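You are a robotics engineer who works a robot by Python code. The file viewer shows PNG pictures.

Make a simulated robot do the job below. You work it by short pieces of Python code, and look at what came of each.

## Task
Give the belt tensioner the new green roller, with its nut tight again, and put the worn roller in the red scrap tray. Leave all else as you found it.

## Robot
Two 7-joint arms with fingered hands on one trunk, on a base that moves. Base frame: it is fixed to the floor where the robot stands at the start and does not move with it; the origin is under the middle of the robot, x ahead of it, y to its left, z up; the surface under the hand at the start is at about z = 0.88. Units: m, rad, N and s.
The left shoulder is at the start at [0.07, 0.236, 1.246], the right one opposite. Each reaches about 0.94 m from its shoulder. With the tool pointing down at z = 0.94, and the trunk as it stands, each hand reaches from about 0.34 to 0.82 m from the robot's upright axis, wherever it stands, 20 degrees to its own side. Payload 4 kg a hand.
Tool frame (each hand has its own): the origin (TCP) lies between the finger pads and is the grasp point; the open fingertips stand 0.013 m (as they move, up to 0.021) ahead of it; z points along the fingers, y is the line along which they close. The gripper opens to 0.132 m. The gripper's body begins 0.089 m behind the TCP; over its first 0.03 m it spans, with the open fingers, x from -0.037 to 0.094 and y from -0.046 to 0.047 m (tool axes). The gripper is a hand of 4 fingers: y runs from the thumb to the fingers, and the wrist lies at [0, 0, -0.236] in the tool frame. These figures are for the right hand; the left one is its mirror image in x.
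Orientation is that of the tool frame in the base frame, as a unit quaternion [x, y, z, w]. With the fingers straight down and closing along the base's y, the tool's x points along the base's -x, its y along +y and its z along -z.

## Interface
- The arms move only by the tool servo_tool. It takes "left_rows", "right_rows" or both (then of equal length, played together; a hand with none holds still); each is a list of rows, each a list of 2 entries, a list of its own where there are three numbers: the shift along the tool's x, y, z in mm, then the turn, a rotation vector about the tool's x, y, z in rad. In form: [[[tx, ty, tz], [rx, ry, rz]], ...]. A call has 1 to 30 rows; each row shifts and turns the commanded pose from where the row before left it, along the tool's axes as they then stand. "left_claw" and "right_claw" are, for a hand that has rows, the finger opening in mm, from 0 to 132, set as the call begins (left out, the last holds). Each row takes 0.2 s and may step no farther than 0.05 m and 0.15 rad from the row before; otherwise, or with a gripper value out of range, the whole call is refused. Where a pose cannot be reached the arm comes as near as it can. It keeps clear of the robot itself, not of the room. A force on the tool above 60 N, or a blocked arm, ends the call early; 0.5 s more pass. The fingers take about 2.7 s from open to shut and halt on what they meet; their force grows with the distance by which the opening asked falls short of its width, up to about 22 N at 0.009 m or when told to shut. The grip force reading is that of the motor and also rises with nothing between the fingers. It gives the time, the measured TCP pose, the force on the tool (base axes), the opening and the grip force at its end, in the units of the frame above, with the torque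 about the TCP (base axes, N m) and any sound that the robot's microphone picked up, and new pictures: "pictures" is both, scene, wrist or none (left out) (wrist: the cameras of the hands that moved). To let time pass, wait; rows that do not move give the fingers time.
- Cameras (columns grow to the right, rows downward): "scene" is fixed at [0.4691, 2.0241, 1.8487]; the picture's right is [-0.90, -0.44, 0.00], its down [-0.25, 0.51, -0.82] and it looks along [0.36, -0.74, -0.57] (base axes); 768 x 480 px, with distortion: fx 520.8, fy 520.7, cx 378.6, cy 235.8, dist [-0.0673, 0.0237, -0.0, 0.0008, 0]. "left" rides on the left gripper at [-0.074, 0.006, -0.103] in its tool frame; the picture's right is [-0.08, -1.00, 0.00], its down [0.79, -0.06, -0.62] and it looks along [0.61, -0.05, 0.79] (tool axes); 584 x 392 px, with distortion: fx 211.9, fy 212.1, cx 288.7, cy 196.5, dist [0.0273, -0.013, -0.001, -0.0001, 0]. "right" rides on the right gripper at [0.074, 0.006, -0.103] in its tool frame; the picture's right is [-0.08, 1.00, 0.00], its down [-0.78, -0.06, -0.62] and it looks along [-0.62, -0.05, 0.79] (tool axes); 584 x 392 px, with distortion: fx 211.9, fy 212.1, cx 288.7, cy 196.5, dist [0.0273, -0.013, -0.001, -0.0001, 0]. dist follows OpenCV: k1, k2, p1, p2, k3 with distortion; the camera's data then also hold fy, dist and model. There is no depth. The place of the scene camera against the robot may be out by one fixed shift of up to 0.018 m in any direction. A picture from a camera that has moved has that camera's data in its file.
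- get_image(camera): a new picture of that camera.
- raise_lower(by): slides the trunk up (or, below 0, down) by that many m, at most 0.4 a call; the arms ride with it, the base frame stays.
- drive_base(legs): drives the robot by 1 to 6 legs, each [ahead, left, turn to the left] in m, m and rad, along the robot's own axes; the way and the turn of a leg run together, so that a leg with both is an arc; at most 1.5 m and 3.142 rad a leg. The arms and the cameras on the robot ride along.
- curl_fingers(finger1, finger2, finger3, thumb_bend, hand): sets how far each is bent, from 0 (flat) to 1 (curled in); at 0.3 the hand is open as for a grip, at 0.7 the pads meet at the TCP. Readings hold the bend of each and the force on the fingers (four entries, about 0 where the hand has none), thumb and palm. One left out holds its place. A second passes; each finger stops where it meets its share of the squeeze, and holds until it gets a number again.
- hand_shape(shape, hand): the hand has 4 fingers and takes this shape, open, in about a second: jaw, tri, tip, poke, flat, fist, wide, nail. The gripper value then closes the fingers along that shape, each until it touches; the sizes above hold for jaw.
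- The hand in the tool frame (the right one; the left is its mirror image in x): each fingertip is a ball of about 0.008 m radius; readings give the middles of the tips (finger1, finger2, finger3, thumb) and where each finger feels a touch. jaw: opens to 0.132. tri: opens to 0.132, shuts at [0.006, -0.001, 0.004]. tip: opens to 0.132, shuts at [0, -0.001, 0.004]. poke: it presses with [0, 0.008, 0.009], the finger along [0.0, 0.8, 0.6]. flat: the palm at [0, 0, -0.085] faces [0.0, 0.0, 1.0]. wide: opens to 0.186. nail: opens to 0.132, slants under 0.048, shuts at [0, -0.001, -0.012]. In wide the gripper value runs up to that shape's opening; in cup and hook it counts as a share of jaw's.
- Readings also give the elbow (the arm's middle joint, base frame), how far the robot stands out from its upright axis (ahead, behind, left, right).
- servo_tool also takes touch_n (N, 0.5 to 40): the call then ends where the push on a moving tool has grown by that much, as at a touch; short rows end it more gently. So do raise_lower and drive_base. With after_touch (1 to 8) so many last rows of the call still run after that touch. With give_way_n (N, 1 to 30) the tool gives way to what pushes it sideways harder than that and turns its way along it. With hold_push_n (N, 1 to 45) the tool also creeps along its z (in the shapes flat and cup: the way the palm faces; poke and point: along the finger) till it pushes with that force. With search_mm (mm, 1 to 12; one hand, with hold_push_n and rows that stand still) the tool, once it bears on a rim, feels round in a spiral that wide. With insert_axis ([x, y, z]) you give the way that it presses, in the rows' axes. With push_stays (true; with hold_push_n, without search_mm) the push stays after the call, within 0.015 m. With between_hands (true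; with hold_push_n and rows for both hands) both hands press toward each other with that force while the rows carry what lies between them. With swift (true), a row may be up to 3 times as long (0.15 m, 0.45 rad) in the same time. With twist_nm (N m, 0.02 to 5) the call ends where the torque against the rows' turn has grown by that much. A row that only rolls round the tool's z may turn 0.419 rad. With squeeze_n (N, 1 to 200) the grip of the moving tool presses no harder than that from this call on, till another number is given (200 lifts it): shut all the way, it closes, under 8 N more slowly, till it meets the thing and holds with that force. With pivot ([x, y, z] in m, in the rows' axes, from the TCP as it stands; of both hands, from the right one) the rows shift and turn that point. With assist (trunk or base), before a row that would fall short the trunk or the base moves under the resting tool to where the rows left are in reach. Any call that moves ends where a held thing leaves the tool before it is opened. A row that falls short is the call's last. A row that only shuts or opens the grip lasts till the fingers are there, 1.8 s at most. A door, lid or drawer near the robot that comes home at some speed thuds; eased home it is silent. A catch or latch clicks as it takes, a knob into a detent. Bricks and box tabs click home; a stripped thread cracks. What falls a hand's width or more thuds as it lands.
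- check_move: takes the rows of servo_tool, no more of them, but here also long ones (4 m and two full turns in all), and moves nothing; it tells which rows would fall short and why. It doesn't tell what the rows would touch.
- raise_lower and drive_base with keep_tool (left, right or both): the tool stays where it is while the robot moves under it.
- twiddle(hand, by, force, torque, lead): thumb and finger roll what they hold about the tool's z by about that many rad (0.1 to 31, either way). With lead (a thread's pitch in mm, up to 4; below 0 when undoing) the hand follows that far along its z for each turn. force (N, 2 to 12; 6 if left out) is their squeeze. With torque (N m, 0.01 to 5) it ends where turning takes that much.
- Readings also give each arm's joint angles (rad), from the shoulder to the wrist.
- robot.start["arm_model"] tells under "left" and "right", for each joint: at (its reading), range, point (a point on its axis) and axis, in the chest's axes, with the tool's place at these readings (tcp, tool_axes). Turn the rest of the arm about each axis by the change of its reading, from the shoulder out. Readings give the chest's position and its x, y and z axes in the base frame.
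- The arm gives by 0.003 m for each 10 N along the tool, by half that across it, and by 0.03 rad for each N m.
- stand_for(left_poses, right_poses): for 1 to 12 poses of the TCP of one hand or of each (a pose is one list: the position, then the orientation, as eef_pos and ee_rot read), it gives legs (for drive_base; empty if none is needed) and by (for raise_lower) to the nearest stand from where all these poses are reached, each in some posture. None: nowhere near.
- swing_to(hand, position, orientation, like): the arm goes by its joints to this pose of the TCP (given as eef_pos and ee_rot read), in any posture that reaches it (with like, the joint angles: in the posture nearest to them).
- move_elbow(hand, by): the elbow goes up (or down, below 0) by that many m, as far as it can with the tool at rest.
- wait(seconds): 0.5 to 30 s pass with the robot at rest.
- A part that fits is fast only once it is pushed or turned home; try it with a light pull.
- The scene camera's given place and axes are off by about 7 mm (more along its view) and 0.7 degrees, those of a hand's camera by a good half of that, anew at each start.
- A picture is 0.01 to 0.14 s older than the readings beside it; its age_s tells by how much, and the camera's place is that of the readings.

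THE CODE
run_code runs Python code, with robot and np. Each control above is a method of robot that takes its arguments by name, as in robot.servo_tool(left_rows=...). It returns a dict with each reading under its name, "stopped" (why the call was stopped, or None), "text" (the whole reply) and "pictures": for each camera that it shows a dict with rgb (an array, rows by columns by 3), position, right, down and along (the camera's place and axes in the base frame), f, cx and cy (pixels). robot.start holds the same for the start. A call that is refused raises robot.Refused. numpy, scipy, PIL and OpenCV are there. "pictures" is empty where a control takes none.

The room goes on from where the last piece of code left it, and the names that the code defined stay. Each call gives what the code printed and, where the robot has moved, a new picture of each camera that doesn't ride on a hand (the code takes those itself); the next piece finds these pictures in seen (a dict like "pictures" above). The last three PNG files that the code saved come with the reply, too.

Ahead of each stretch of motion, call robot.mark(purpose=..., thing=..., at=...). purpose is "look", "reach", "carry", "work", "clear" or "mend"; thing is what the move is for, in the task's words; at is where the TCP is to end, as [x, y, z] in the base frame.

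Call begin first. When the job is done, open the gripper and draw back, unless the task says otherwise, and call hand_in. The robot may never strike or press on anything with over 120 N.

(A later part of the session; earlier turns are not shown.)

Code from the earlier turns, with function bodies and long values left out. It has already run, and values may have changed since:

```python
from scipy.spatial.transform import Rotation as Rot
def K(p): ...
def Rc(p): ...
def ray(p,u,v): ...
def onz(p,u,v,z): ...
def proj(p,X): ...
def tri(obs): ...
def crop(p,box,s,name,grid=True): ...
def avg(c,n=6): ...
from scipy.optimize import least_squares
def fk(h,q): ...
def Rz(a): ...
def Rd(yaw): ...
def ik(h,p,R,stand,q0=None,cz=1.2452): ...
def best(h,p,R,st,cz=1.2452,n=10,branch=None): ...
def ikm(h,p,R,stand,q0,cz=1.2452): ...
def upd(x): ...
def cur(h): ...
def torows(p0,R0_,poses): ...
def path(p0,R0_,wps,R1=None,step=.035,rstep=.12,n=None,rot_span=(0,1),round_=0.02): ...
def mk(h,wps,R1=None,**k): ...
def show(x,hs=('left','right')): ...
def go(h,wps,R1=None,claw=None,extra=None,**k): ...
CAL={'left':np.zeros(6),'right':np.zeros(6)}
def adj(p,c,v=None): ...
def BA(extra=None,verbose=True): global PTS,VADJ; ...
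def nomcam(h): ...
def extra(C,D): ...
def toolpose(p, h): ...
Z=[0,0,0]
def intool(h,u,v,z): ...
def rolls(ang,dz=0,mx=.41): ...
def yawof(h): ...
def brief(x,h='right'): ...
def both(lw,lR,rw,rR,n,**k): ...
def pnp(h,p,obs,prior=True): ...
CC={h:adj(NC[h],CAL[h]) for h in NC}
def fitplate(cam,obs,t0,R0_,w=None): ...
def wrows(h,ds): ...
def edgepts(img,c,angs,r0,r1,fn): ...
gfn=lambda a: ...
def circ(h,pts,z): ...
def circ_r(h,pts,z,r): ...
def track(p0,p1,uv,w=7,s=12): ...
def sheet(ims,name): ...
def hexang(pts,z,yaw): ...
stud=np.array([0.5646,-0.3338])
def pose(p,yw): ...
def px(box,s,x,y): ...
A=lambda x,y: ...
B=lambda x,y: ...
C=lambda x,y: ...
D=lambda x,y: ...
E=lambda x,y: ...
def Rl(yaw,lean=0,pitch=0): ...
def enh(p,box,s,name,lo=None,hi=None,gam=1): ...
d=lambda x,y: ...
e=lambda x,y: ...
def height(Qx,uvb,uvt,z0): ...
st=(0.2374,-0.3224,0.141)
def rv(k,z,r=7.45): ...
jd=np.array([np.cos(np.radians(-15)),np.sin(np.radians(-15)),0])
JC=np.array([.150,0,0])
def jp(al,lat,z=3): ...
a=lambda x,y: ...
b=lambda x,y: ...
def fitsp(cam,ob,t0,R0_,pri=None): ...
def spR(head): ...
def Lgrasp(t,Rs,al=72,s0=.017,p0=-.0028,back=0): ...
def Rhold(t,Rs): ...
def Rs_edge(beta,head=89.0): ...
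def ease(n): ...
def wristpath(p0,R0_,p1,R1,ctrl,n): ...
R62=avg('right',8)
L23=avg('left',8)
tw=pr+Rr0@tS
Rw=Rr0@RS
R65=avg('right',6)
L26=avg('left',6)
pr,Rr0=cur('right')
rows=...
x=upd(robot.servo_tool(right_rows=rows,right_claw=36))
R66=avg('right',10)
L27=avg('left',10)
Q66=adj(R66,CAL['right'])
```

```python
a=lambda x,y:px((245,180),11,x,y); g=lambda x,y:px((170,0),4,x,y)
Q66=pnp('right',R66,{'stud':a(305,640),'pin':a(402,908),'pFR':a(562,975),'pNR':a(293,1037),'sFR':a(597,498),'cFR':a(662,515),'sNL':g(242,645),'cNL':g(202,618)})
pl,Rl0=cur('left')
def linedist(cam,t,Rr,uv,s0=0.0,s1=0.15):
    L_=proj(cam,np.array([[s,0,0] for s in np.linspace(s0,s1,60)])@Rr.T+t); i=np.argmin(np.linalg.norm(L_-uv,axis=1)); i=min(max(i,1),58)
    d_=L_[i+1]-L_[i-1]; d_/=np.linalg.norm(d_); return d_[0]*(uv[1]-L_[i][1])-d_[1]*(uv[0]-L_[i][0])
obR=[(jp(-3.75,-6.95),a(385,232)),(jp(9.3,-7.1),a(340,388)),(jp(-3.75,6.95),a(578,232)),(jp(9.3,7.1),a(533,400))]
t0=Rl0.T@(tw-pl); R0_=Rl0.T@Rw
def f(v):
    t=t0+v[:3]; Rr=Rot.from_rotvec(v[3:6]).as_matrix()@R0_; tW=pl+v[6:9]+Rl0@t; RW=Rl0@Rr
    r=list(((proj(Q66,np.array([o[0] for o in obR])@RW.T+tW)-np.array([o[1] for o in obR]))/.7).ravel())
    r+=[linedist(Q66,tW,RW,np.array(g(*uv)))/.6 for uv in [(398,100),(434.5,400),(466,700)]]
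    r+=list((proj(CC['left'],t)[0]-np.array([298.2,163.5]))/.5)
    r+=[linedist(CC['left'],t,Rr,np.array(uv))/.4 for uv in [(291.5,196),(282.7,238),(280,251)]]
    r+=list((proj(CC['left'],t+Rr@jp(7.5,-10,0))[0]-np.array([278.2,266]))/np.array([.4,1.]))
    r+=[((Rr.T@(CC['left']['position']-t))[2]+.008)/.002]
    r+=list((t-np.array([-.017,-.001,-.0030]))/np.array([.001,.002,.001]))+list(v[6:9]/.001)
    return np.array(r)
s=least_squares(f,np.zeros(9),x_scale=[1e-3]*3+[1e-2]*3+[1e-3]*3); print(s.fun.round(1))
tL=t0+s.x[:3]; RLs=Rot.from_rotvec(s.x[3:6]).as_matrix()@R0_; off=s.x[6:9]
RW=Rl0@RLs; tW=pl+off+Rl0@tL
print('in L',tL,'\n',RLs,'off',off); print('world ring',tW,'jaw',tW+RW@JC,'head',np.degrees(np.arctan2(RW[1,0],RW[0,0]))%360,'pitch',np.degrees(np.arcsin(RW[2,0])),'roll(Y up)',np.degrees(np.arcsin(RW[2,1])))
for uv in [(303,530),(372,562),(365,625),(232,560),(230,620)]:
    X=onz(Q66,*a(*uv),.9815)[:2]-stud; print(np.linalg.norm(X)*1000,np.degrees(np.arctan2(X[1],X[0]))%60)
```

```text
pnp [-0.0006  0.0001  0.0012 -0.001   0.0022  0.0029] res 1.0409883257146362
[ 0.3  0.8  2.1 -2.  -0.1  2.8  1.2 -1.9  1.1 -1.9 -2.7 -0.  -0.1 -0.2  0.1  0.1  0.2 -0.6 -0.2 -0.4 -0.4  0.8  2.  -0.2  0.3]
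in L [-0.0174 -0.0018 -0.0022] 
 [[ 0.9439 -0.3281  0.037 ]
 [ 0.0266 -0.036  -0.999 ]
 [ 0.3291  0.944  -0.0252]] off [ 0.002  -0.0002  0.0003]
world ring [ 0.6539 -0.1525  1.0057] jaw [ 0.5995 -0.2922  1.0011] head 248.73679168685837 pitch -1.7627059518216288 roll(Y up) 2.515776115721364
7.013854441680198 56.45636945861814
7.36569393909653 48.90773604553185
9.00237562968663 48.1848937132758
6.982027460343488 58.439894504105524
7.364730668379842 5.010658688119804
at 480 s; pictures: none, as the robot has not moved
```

```python
def Lfor(jaw,head,pitch=0):
    Rs_=spR(head)@Rot.from_rotvec([0,-np.radians(pitch),0]).as_matrix(); t_=np.array(jaw)-Rs_@JC; Rr=Rs_@RLs.T; return t_-Rr@tL-off,Rr
def dirv(deg): return np.array([np.cos(np.radians(deg)),np.sin(np.radians(deg))])
pL1,RL1=Lfor(np.r_[stud+0.020*dirv(52.7),0.981],247.7,-0.5)
pr,Rr0=cur('right'); pl,Rl0=cur('left')
pR1=np.r_[stud+0.046*dirv(249),1.0]
rowsR=torows(pr,Rr0,path(pr,Rr0,[[0.575,-0.335,1.028],pR1],Rl(249,0),n=8,round_=.03))
rowsL=torows(pl,Rl0,path(pl,Rl0,[pL1],RL1,n=8))
c=robot.check_move(left_rows=rowsL,right_rows=rowsR); print(pL1,c['text'])
if 'every row' in c['text']:
    robot.mark(purpose="carry",thing="spanner",at=[float(v) for v in pL1])
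    x=upd(robot.servo_tool(left_rows=rowsL,right_rows=rowsR)); show(x)
    R67=avg('right',12); L28=avg('left',12); crop(R67,(190,0,390,200),5,'a.png'); enh(L28,(245,230,310,300),14,'b.png',30,255,1.3)
```

```text
[ 0.6217 -0.1934  0.9806] every row is in reach
left fingertips at the last pose, as now bent (base frame): [[0.639, -0.18, 0.97], [0.624, -0.198, 0.973], [0.609, -0.215, 0.972], [0.624, -0.196, 0.989]]
right fingertips at the last pose, as now bent (base frame): [[0.651, -0.391, 1.011], [0.571, -0.384, 1.01], [0.634, -0.434, 1.011], [0.52, -0.365, 1.011]]
t 482.4 stopped: None
left [0.621, -0.195, 0.978] yaw 48.7 z [ 0.7499 -0.6609 -0.0294] F [0.1, 0.2, 0.3] T [0.05, -0.03, 0.01] w 0.0009 gf 18.2 ff [3.5, 8.2, 4.1, 0.0, 15.8, 0.0] q [0.721, 1.005, -2.082, 2.075, 0.927, 0.133, -2.452]
right [0.5469, -0.3765, 0.9984] yaw -111.2 z [ 0.0034 -0.005  -1.    ] F [0.2, 0.0, 0.8] T [-0.02, -0.01, 0.02] w 0.0364 gf 0.1 ff [0.0, 0.0, 0.1, 0.0, 0.0, 0.1] q [1.97, 0.323, -2.136, 2.477, -1.016, -0.08, -2.176]
  > left_touch: [[-0.0228, 0.0019, 0.0038], [0.0, 0.0007, 0.005], [0.0222, 0.0004, 0.0065], [-0.0016, -0.0036, 0.0043]]
  > left joints allow a turn about the tool's z of: [0.524, -5.411]
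  > right joints allow a turn about the tool's z of: [5.061, -0.698]
at 482 s; pictures: scene, a.png, b.png
```

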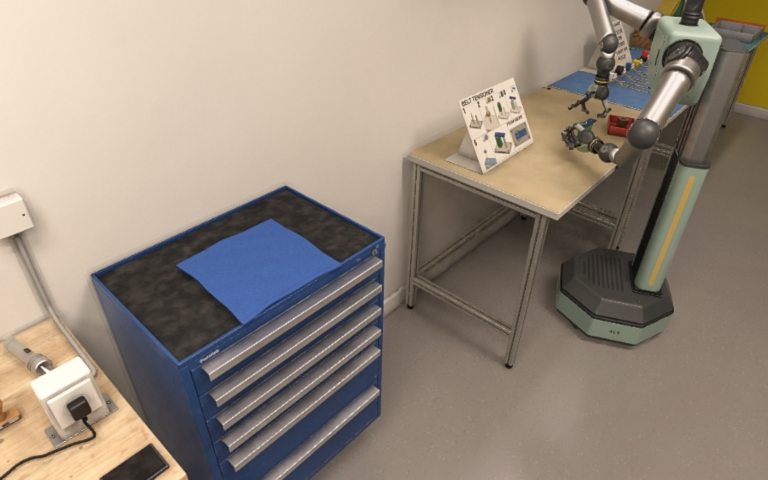

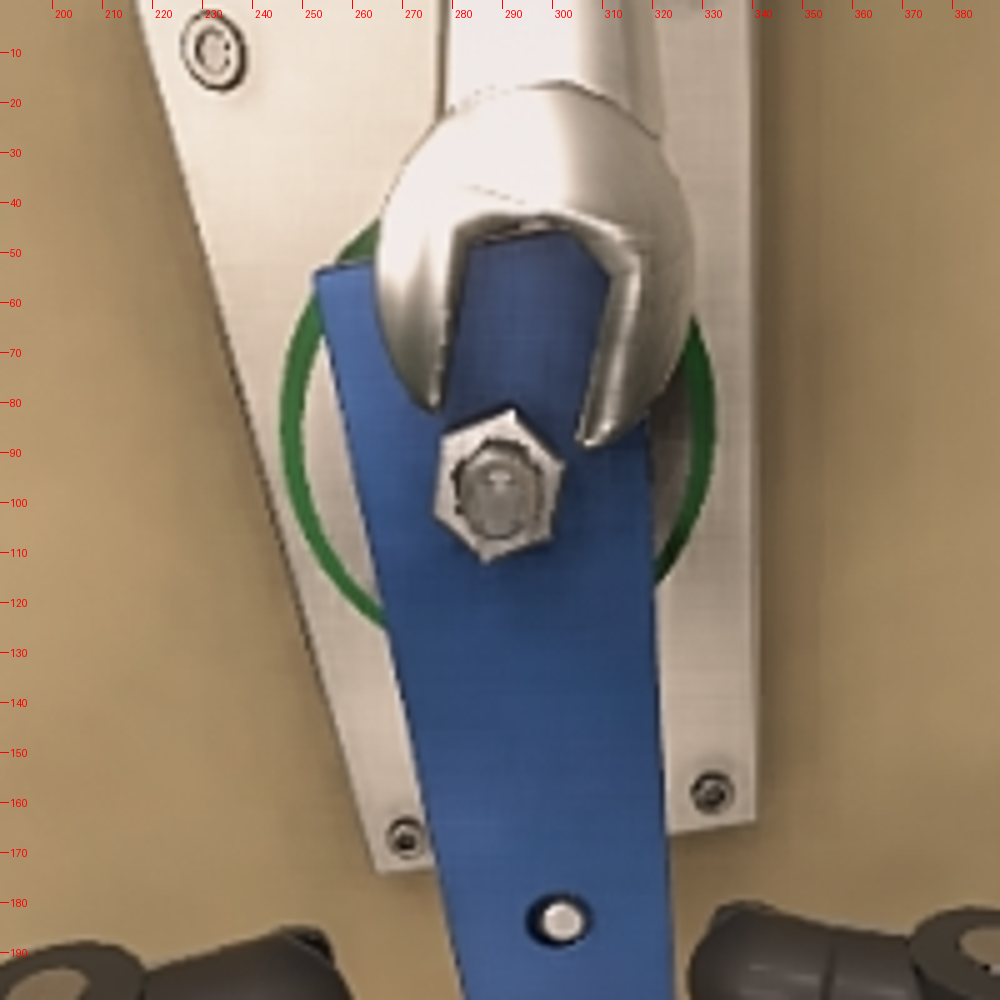

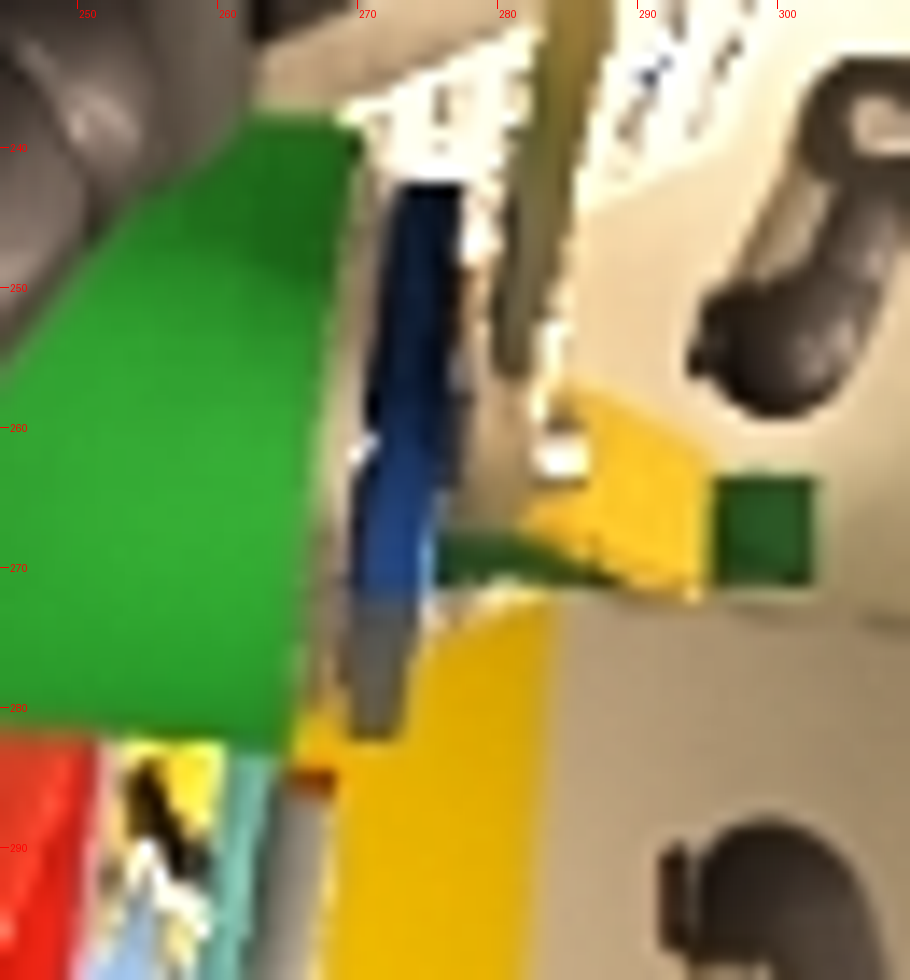

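```python
enh(R67,(262,35,332,118),14,'a.png',0,255,.9)
```

```text
at 482 s; pictures: a.png
```

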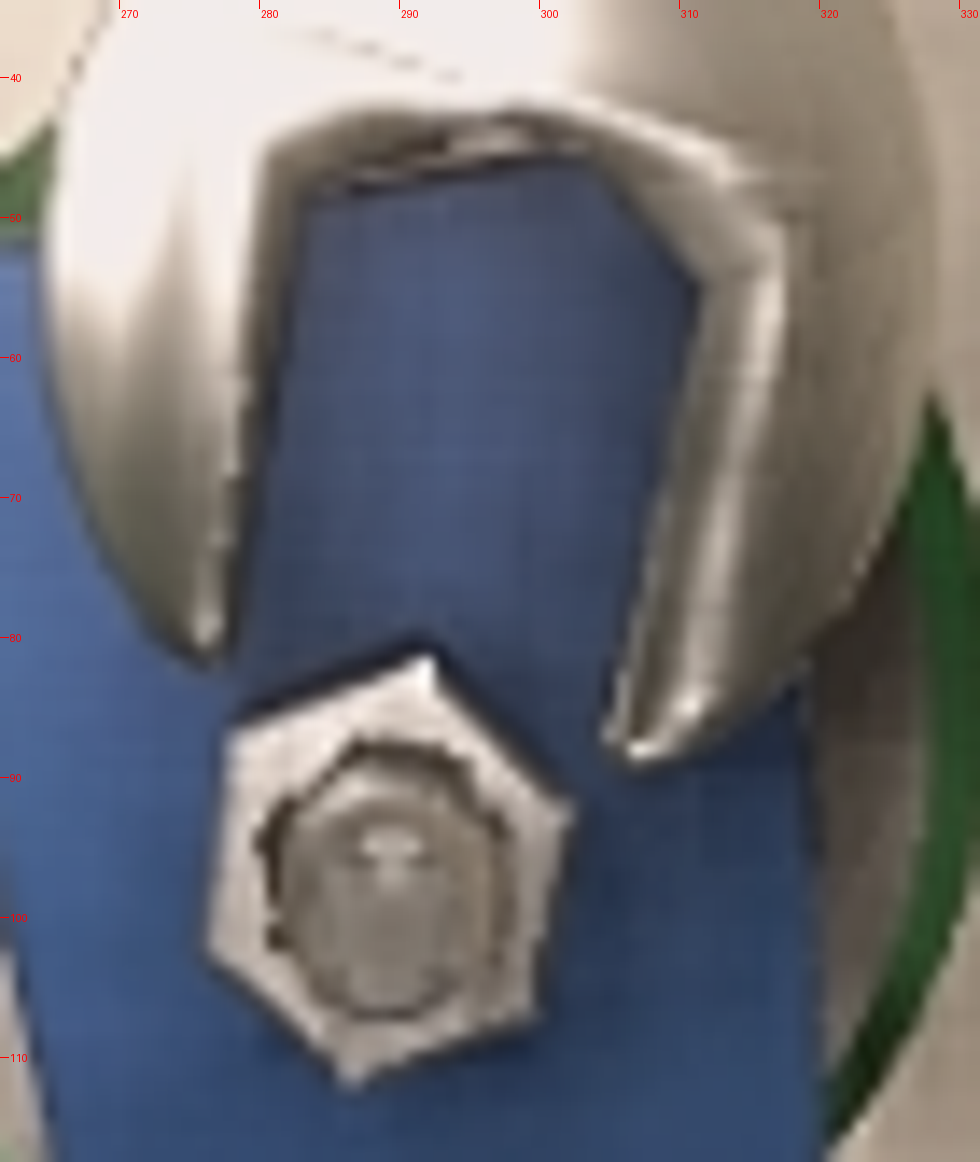

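```python
a=lambda x,y:px((262,35),14,x,y)
Q67=adj(R67,CAL['right'])
def hexfit(Qx,uvs,z=.9815):
    H=np.array([onz(Qx,*uv,z)[:2] for uv in uvs]); c_=H.mean(0); d_=H-c_
    return c_,np.degrees(np.angle(np.mean(np.exp(6j*np.arctan2(d_[:,1],d_[:,0])))))/6%60,np.linalg.norm(d_,axis=1).mean()
nc,na,nr=hexfit(Q67,[a(*v) for v in [(428,652),(577,807),(540,1020),(348,1092),(203,952),(226,740)]]); print(nc,na,nr)
zj=.979
J={k:onz(Q67,*a(*v),zj)[:2] for k,v in {'lr':(305,200),'lt':(235,640),'rr':(700,290),'rt':(603,740),'apex':(540,150)}.items()}
d1=J['lt']-J['lr']; d2=J['rt']-J['rr']; print('dirs',np.degrees(np.arctan2(d1[1],d1[0]))%360,np.degrees(np.arctan2(d2[1],d2[0]))%360)
u_=-dirv(na); n_=np.array([-u_[1],u_[0]])
for k,v in J.items(): print(k,'along %.2f lat %.2f'%((v-nc)@u_*1000,(v-nc)@n_*1000))
```

```text
[ 0.5665 -0.3348] 53.74507790340594 0.0075605728252139855
dirs 232.06170112182707 233.11566910964808
lr along -19.67 lat -6.39
lt along -6.41 lat -6.78
rr along -19.61 lat 7.29
rt along -5.62 lat 7.13
apex along -22.40 lat 1.09
at 482 s; pictures: none, as the robot has not moved
```

```python
robot.mark(purpose="work",thing="nut",at=[0.612,-0.2067,0.978])
x0=robot.wait(seconds=0.5); print(x0['left_wrist_force'],x0['left_torque'])
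d_=np.r_[dirv(233.0),0]
x=upd(robot.servo_tool(left_rows=wrows('left',[d_*v for v in (3,4,4,3.5)]),touch_n=4)); show(x,('left',))
R68=avg('right',10); L29=avg('left',8); enh(R68,(250,45,340,135),12,'a.png',0,255,.9); enh(L29,(245,230,310,300),12,'b.png',30,255,1.3)
```

```text
[0.4, 0.2, -0.3] [0.05, -0.04, 0.04]
t 484.0 stopped: None
left [0.6115, -0.2069, 0.9793] yaw 48.7 z [ 0.7499 -0.6609 -0.028 ] F [-0.6, 1.2, -1.0] T [0.05, 0.0, 0.02] w 0.0009 gf 17.9 ff [3.7, 8.3, 4.6, 0.1, 16.3, 0.0] q [0.696, 0.983, -2.084, 2.091, 0.941, 0.119, -2.492]
  > left_touch: [[-0.0236, 0.0019, 0.0046], [-0.0006, 0.0012, 0.0055], [0.0207, 0.001, 0.0067], [-0.0018, -0.0044, 0.0038]]
  > left joints allow a turn about the tool's z of: [0.524, -5.585]
at 484 s; pictures: scene, a.png, b.png
```

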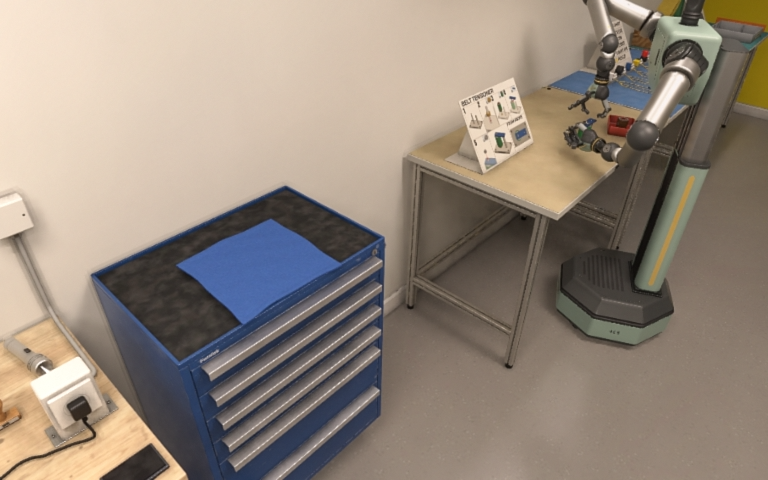

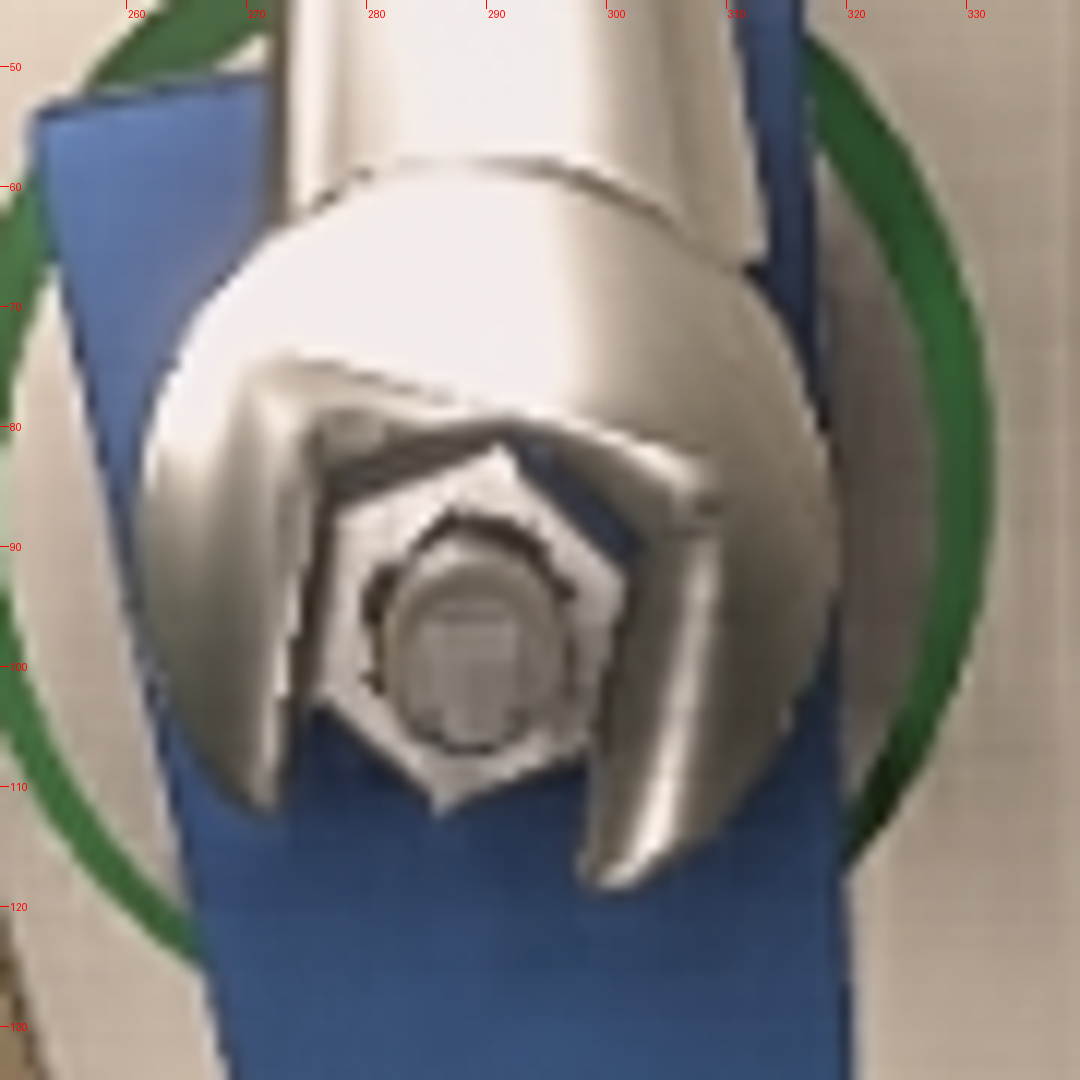

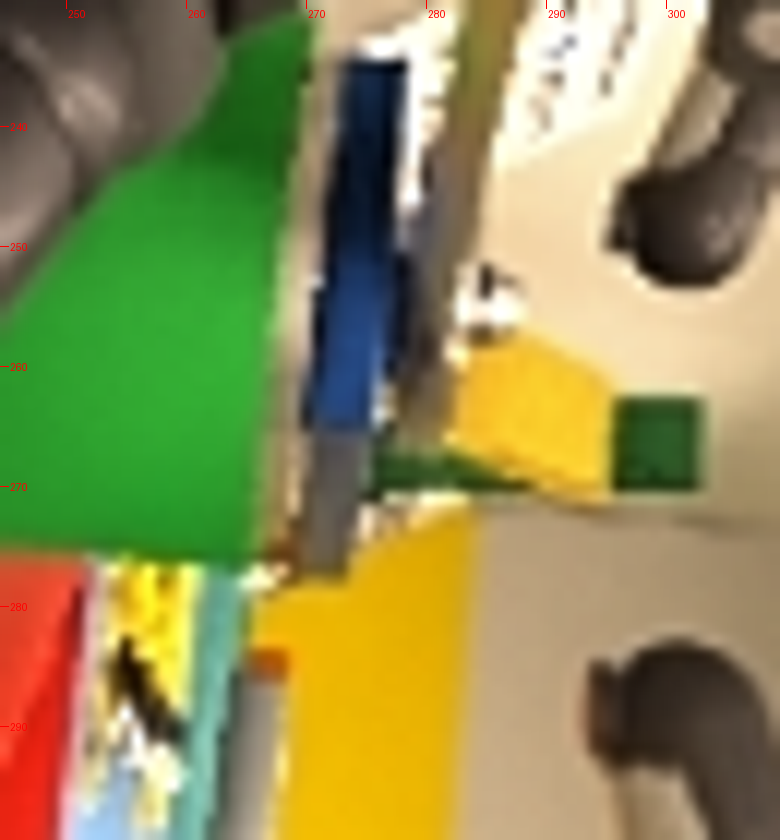

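```python
xb=upd(robot.wait(seconds=0.8)); F0=np.array(xb['left_wrist_force']); T0=np.array(xb['left_torque']); print(F0,T0)
pl,Rl0=cur('left'); PIV=tL+RLs@(JC+jd*.0008); print(pl+Rl0@PIV)
def sweep(deg,n,dz=0):
    p,R=cur('left'); c_=p+R@PIV; poses=[]
    for i in range(1,n+1):
        Q_=Rz(-np.radians(deg)*i/n); poses.append((c_+Q_@(p-c_)+[0,0,dz*i/n],Q_@R))
    return torows(p,R,poses)
def tq(x):
    p=np.array(x['left_eef_pos']); F=np.array(x['left_wrist_force'])-F0; T=np.array(x['left_torque'])-T0; r=p[:2]-stud; u=r/np.linalg.norm(r)
    print('t',x['t'],x['stopped'],'phi %.1f'%np.degrees(np.arctan2(r[1],r[0])),'M %.3f'%(T[2]+r[0]*F[1]-r[1]*F[0]),'Tz %.2f'%T[2],'Frad %.1f Fz %.1f'%(F[:2]@u,F[2]),x['left_finger forces'],[l for l in x['text'].split('\n') if 'sound' in l or 'heard' in l or 'mean' in l])
tq(xb)
x=upd(robot.servo_tool(left_rows=sweep(12,8)+[[Z,Z]]*3,touch_n=5)); tq(x)
R69=avg('right',10); enh(R69,(250,45,340,135),12,'a.png',0,255,.9)
```

```text
[0.2 0.4 0.1] [ 0.05 -0.02 -0.03]
[ 0.5644 -0.3319  0.9791]
t 484.8 None phi 69.7 M 0.000 Tz 0.00 Frad 0.0 Fz 0.0 [3.7, 8.4, 4.5, 0.0, 16.3, 0.0] ['left_mean force: [-0.04, 0.17, 0.24]', 'right_mean force: [0.04, -0.16, 0.21]']
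t 487.2 None phi 58.2 M 0.245 Tz 0.02 Frad -2.1 Fz 1.3 [4.6, 9.4, 3.5, 0.1, 18.0, 0.1] ['left_mean force: [-2.93, -0.84, -0.14]', 'right_mean force: [-0.01, -0.09, 0.33]']
at 487 s; pictures: scene, a.png
```

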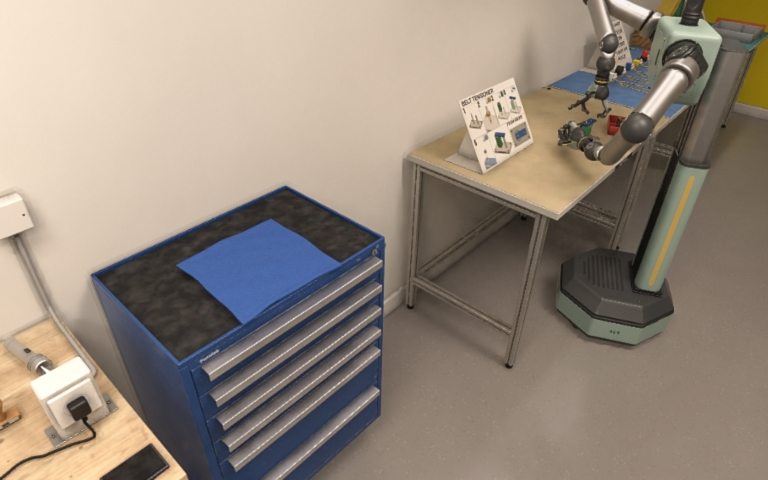

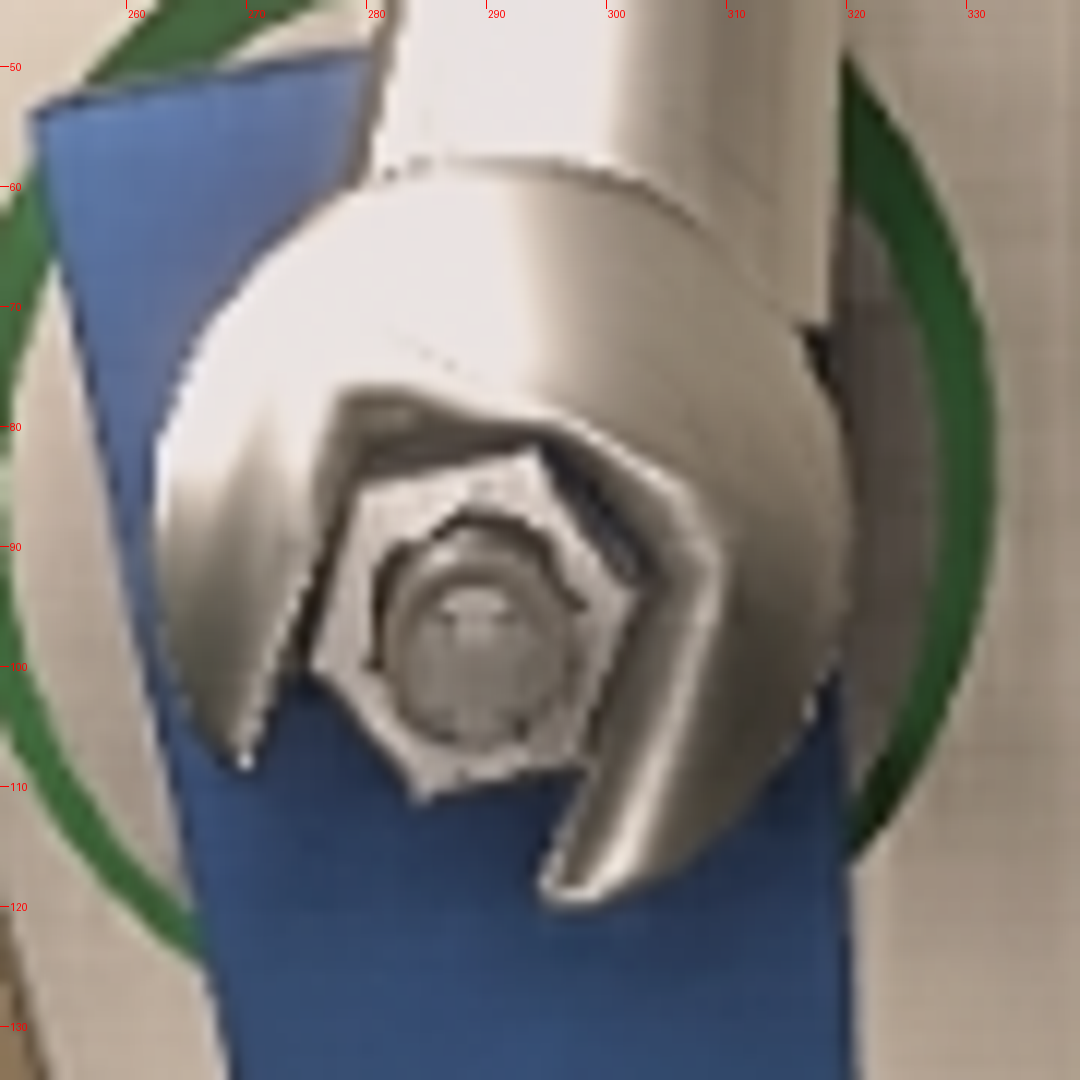

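```python
import re,ast
def meanF(x,h='left'):
    for l in x['text'].split('\n'):
        if l.startswith(h+'_mean force'): return np.array(ast.literal_eval(l.split(': ')[1]))
    return np.array(x[h+'_wrist_force'])
F0=meanF(xb); T0=np.array([.05,-.02,.01])
def tq(x):
    p=np.array(x['left_eef_pos']); F=meanF(x)-F0; T=np.array(x['left_torque'])-T0; r=p[:2]-stud; u=r/np.linalg.norm(r)
    print('t',x['t'],x['stopped'],'phi %.1f'%np.degrees(np.arctan2(r[1],r[0])),'r %.4f z %.4f'%(np.linalg.norm(r),p[2]),'M %.3f'%(T[2]+r[0]*F[1]-r[1]*F[0]),'Tz %.2f'%T[2],'Frad %.1f Fz %.1f'%(F[:2]@u,F[2]),x['left_finger forces'],[l for l in x['text'].split('\n') if 'sound' in l or 'heard' in l])
tq(x)
a=lambda x,y:px((250,45),12,x,y)
print(hexfit(adj(R69,CAL['right']),[a(*v) for v in [(535,447),(640,597),(585,765),(417,805),(311,662),(362,490)]]))
x=upd(robot.servo_tool(left_rows=sweep(15,9)+[[Z,Z]]*3,touch_n=3.5)); tq(x)
R70=avg('right',10); enh(R70,(250,45,340,135),12,'a.png',0,255,.9)
```

```text
t 487.2 None phi 58.2 r 0.1367 z 0.9786 M 0.243 Tz -0.02 Frad -2.4 Fz -0.4 [4.6, 9.4, 3.5, 0.1, 18.0, 0.1] []
(array([ 0.5665, -0.3349]), np.float64(44.69776411466426), np.float64(0.007413033094592541))
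t 489.8 None phi 43.6 r 0.1359 z 0.9777 M 0.318 Tz -0.03 Frad 0.6 Fz -0.1 [4.6, 9.8, 3.3, 0.0, 17.7, 0.1] []
at 490 s; pictures: scene, a.png
```

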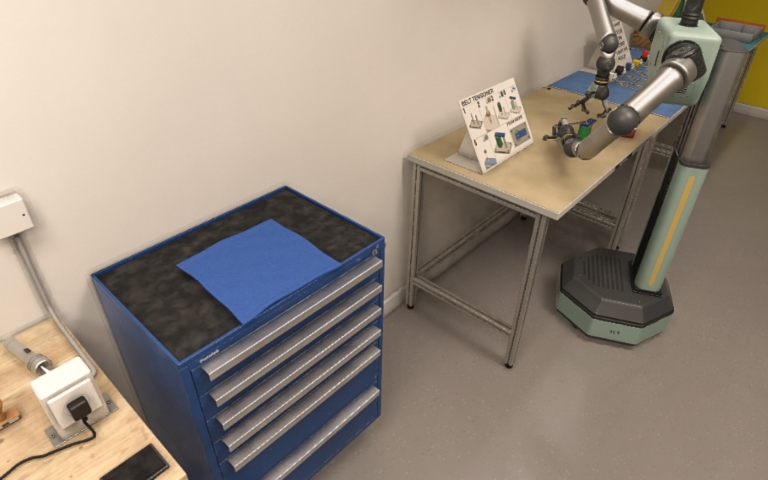

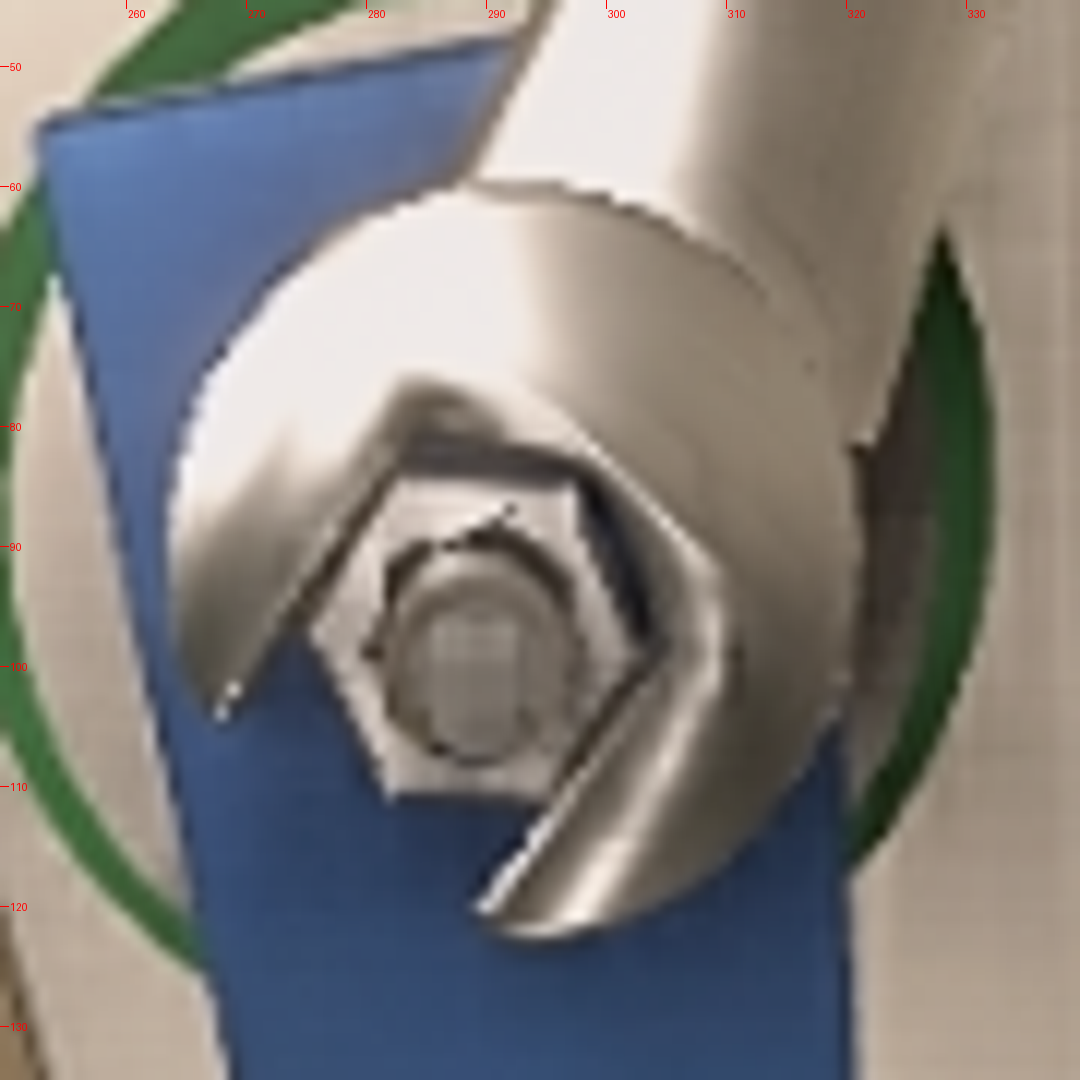

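```python
L30=avg('left',4); crop(L30,(100,0,400,200),3,'b.png')
p,R=cur('left'); c_=p+R@PIV
for dg in (0,10,19,25):
    Q_=Rz(-np.radians(dg)); pp=c_+Q_@(p-c_); RRr=Q_@R
    P_=np.array([pp+RRr@v for v in ([-.096,0,-.089],[-.096,0,-.13],[-.04,0,0.015],[-.06,0,-.236])]); print(dg,P_[:,:2].round(3).tolist(),(P_[:,:2]@[.957,-.289]).round(3))
QL30=adj(L30,CAL['left'])
print(proj(QL30,[[0.78,-0.174,0.88]]))
# card corner from the hand-over pictures
print(onz(adj(R62,CAL['right']),371,64,.88),onz(adj(L23,CAL['left']),186,69,.88),onz(Q66,394.5,11.5,.88))
print(robot.check_move(left_rows=sweep(19,11))['text'])
```

```text
0 [[0.72, -0.122], [0.705, -0.084], [0.706, -0.239], [0.632, 0.001]] [0.724 0.698 0.745 0.605]
10 [[0.753, -0.152], [0.745, -0.112], [0.719, -0.265], [0.689, -0.015]] [0.765 0.745 0.765 0.663]
19 [[0.779, -0.184], [0.777, -0.143], [0.728, -0.29], [0.736, -0.039]] [0.799 0.785 0.78  0.716]
25 [[0.793, -0.207], [0.795, -0.166], [0.731, -0.308], [0.766, -0.058]] [0.819 0.809 0.788 0.75 ]
[[19770.6542 25441.2193]]
[ 0.7654 -0.2347  0.88  ] [ 0.7697 -0.2424  0.88  ] [ 0.7632 -0.2331  0.88  ]
every row is in reach
left fingertips at the last pose, as now bent (base frame): [[0.711, -0.283, 0.97], [0.688, -0.284, 0.972], [0.665, -0.284, 0.973], [0.688, -0.282, 0.989]]
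at 490 s; pictures: scene, b.png
```

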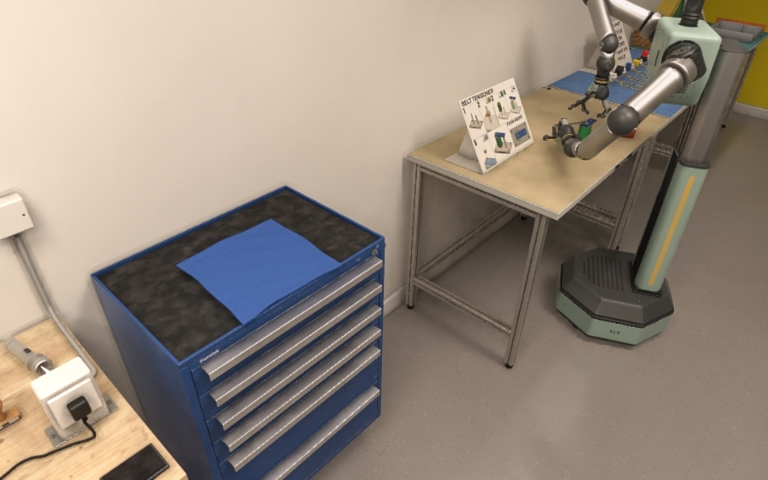

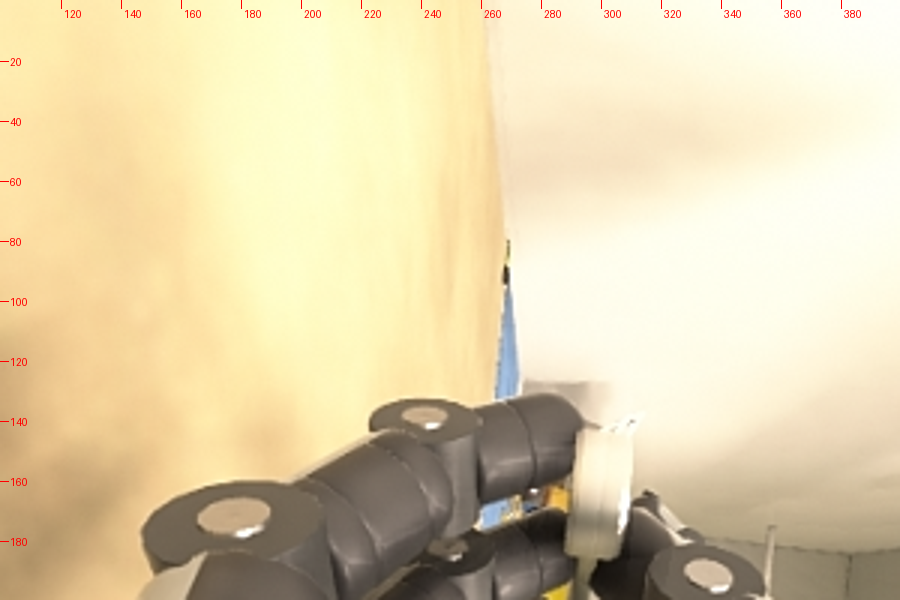

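```python
Q62=adj(R62,CAL['right']); o,d_=ray(Q62,560,62); tv_=np.array([.289,.957,0]); t_c=np.array([0.7654,-0.2347,0])@tv_
X=o+d_*(t_c-o@tv_)/(d_@tv_); slope=(X[:2]@[.957,-.289]-.80)/(X[2]-.88); print(X,slope,'n at z=.955',.80+slope*.075)
if .80+slope*.075>0.815:
    x=upd(robot.servo_tool(left_rows=sweep(19,11)+[[Z,Z]]*3,touch_n=3.5)); tq(x)
    R71=avg('right',10); enh(R71,(250,45,340,135),12,'a.png',0,255,.9)
```

```text
[ 0.8284 -0.2537  0.9955] 0.5723812597584453 n at z=.955 0.8429285944818834
t 492.8 None phi 25.5 r 0.1355 z 0.9777 M 0.654 Tz -0.03 Frad 0.2 Fz -0.2 [4.5, 9.9, 3.5, 0.0, 17.7, 0.0] []
at 493 s; pictures: scene, a.png
```

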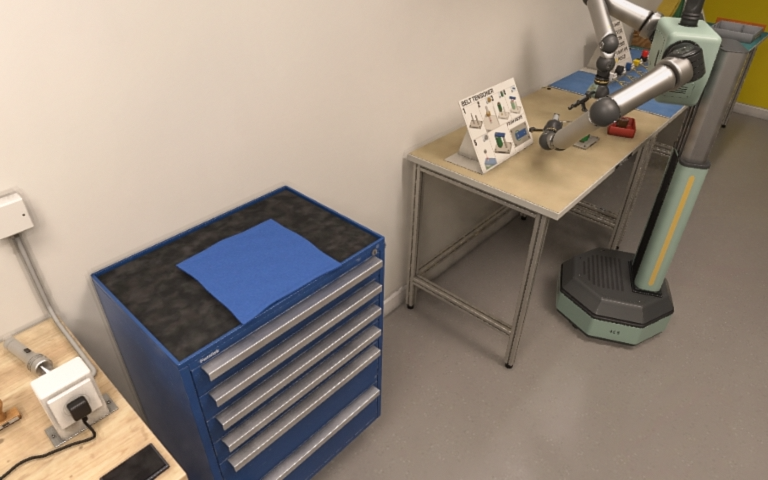

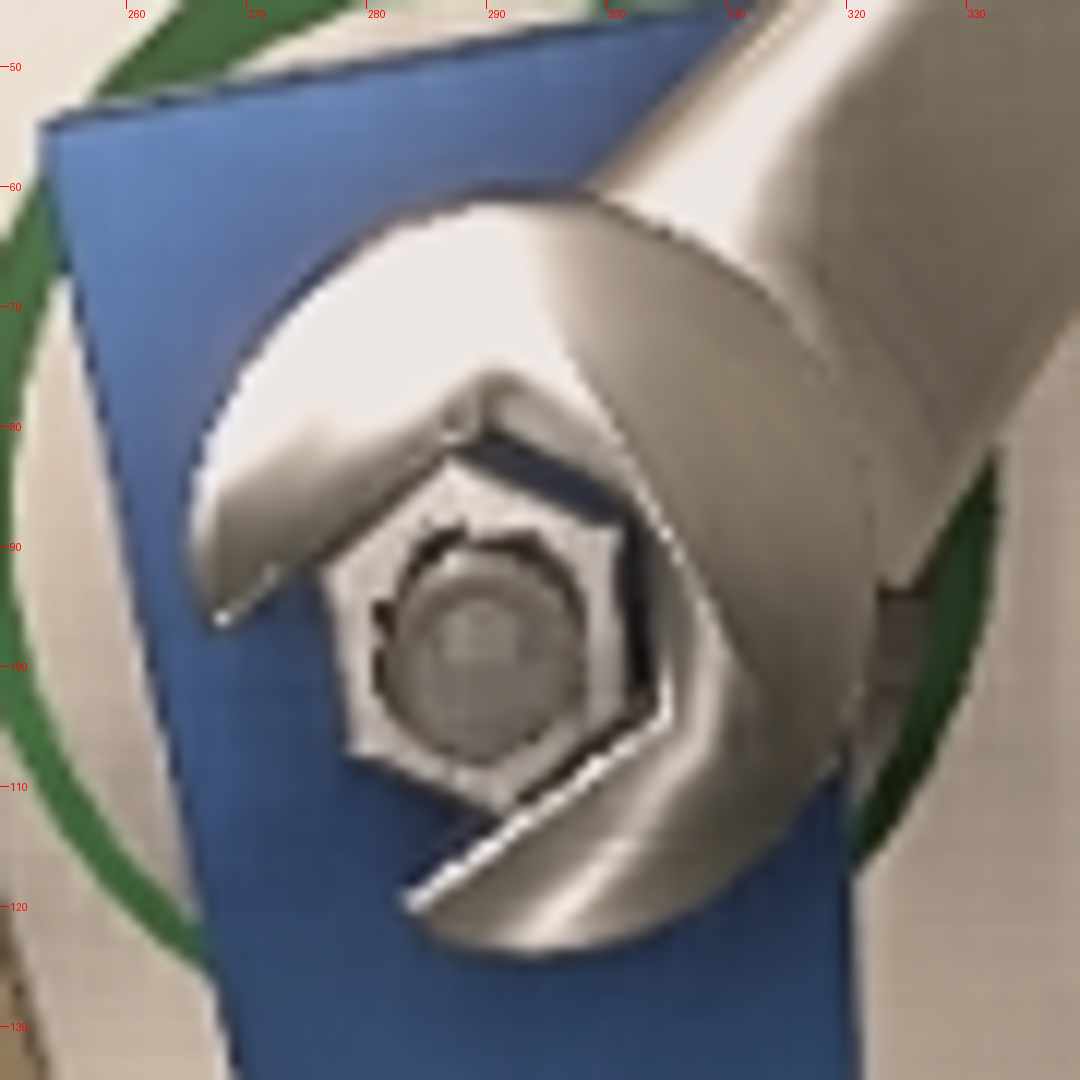

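```python
print(hexfit(adj(R71,CAL['right']),[a(*v) for v in [(452,457),(617,525),(628,712),(508,812),(350,752),(323,568)]]))
def Lret(beta,head=89.0,ring=(0.956,-0.519,0.901)):
    Re=Rs_edge(beta,head); Rr=Re@RLs.T; return np.array(ring)-Rr@tL,Rr
import itertools
res=[]
for head in (84,89,95):
  pp,RRr=Lret(27,head)
  for bx,by,bh in itertools.product((0.24,0.28,0.31),(-0.24,-0.30,-0.36,-0.42),(-0.3,-0.5,-0.7)):
    if .957*bx-.289*by>0.405: continue
    for cz in (1.20,1.30):
      for q7 in (-2.5,2.5):
        q,e_,m=ikm('left',pp,RRr,(bx,by,bh),[1.7,.2,-2.2,.9,-1,.2,q7],cz)
        if e_<0.5: res.append((m,head,bx,by,bh,cz,q.round(2)))
res.sort(key=lambda r:-r[0])
for r in res[:14]: print(r)
print('positive branch'); 
for r in [r for r in res if r[-1][6]>0][:6]: print(r)
# the right hand, holding the flats with the jaw toward its camera
Rr_=Rl(-91,-0.47); print(Rr_)
for cz in (1.245,1.30,1.345):
    print(cz,ikm('right',[0.956,-0.44,0.903],Rr_,st,[1.7,.3,-2.2,1,-1,.3,2.3],cz))
```

```text
(array([ 0.5664, -0.3348]), np.float64(12.175378112705674), np.float64(0.007302832314916884))
(np.float64(0.25958502737979194), 84, 0.24, -0.24, -0.5, 1.3, array([ 1.15, -0.14, -0.82,  0.45, -0.65, -1.43,  1.68]))
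(np.float64(0.23369288490119233), 95, 0.28, -0.36, -0.3, 1.3, array([ 1.01, -0.17, -0.68,  0.71, -1.11, -1.7 ,  2.13]))
(np.float64(0.2335182265446598), 89, 0.24, -0.24, -0.5, 1.3, array([ 1.1 , -0.17, -0.77,  0.47, -0.29, -1.52,  1.41]))
(np.float64(0.213849462736448), 89, 0.24, -0.36, -0.3, 1.3, array([ 1.22, -0.19, -1.03,  0.42, -1.14, -1.25,  2.16]))
(np.float64(0.2026694687165771), 84, 0.24, -0.36, -0.3, 1.3, array([ 1.29, -0.18, -1.3 ,  0.45, -1.26, -0.98,  2.32]))
(np.float64(0.1923069164289699), 84, 0.28, -0.24, -0.5, 1.3, array([ 1.25, -0.21, -1.03,  0.32, -1.16, -1.24,  2.25]))
(np.float64(0.1814502259184534), 89, 0.24, -0.3, -0.5, 1.3, array([ 1.29, -0.11, -1.15,  0.32, -1.28, -1.09,  2.4 ]))
(np.float64(0.17970262172120588), 84, 0.31, -0.36, -0.7, 1.3, array([ 1.78,  0.3 , -2.39,  1.56, -1.29, -0.16, -2.76]))
(np.float64(0.1722395404491368), 89, 0.28, -0.36, -0.7, 1.3, array([ 1.75,  0.28, -2.39,  1.4 , -1.29, -0.09, -2.81]))
(np.float64(0.17096619663372303), 84, 0.31, -0.3, -0.7, 1.3, array([ 1.74,  0.14, -2.39,  1.33, -1.28, -0.05, -2.81]))
(np.float64(0.1694483786257126), 89, 0.31, -0.36, -0.5, 1.3, array([ 1.73, -0.03, -2.4 ,  1.26, -1.26,  0.  , -2.83]))
(np.float64(0.16907857607896903), 89, 0.28, -0.42, -0.7, 1.3, array([ 1.79,  0.45, -2.39,  1.59, -1.3 , -0.21, -2.78]))
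(np.float64(0.16802728742372652), 95, 0.28, -0.42, -0.5, 1.3, array([ 1.74,  0.1 , -2.4 ,  1.3 , -1.27, -0.03, -2.82]))
(np.float64(0.16240526679510658), 89, 0.31, -0.3, -0.7, 1.3, array([ 1.73,  0.1 , -2.4 ,  1.27, -1.3 ,  0.01, -2.77]))
positive branch
(np.float64(0.25958502737979194), 84, 0.24, -0.24, -0.5, 1.3, array([ 1.15, -0.14, -0.82,  0.45, -0.65, -1.43,  1.68]))
(np.float64(0.23369288490119233), 95, 0.28, -0.36, -0.3, 1.3, array([ 1.01, -0.17, -0.68,  0.71, -1.11, -1.7 ,  2.13]))
(np.float64(0.2335182265446598), 89, 0.24, -0.24, -0.5, 1.3, array([ 1.1 , -0.17, -0.77,  0.47, -0.29, -1.52,  1.41]))
(np.float64(0.213849462736448), 89, 0.24, -0.36, -0.3, 1.3, array([ 1.22, -0.19, -1.03,  0.42, -1.14, -1.25,  2.16]))
(np.float64(0.2026694687165771), 84, 0.24, -0.36, -0.3, 1.3, array([ 1.29, -0.18, -1.3 ,  0.45, -1.26, -0.98,  2.32]))
(np.float64(0.1923069164289699), 84, 0.28, -0.24, -0.5, 1.3, array([ 1.25, -0.21, -1.03,  0.32, -1.16, -1.24,  2.25]))
[[ 0.0175  0.8914  0.4528]
 [ 0.9998 -0.0156 -0.0079]
 [ 0.      0.4529 -0.8916]]
1.245 (array([ 1.644 ,  0.5877, -1.8807,  1.4936, -1.0738, -0.3252,  2.6077]), np.float64(0.0008378765367860624), np.float64(0.39226441439211657))
1.3 (array([ 1.4842,  0.5839, -1.7994,  1.4239, -1.0175, -0.4187,  2.5118]), np.float64(0.0004813609274391202), np.float64(0.44859683529944294))
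1.345 (array([ 1.3477,  0.5718, -1.7173,  1.3483, -0.958 , -0.4869,  2.4054]), np.float64(0.000267973375483817), np.float64(0.5080820396587861))
at 493 s; pictures: none, as the robot has not moved
```

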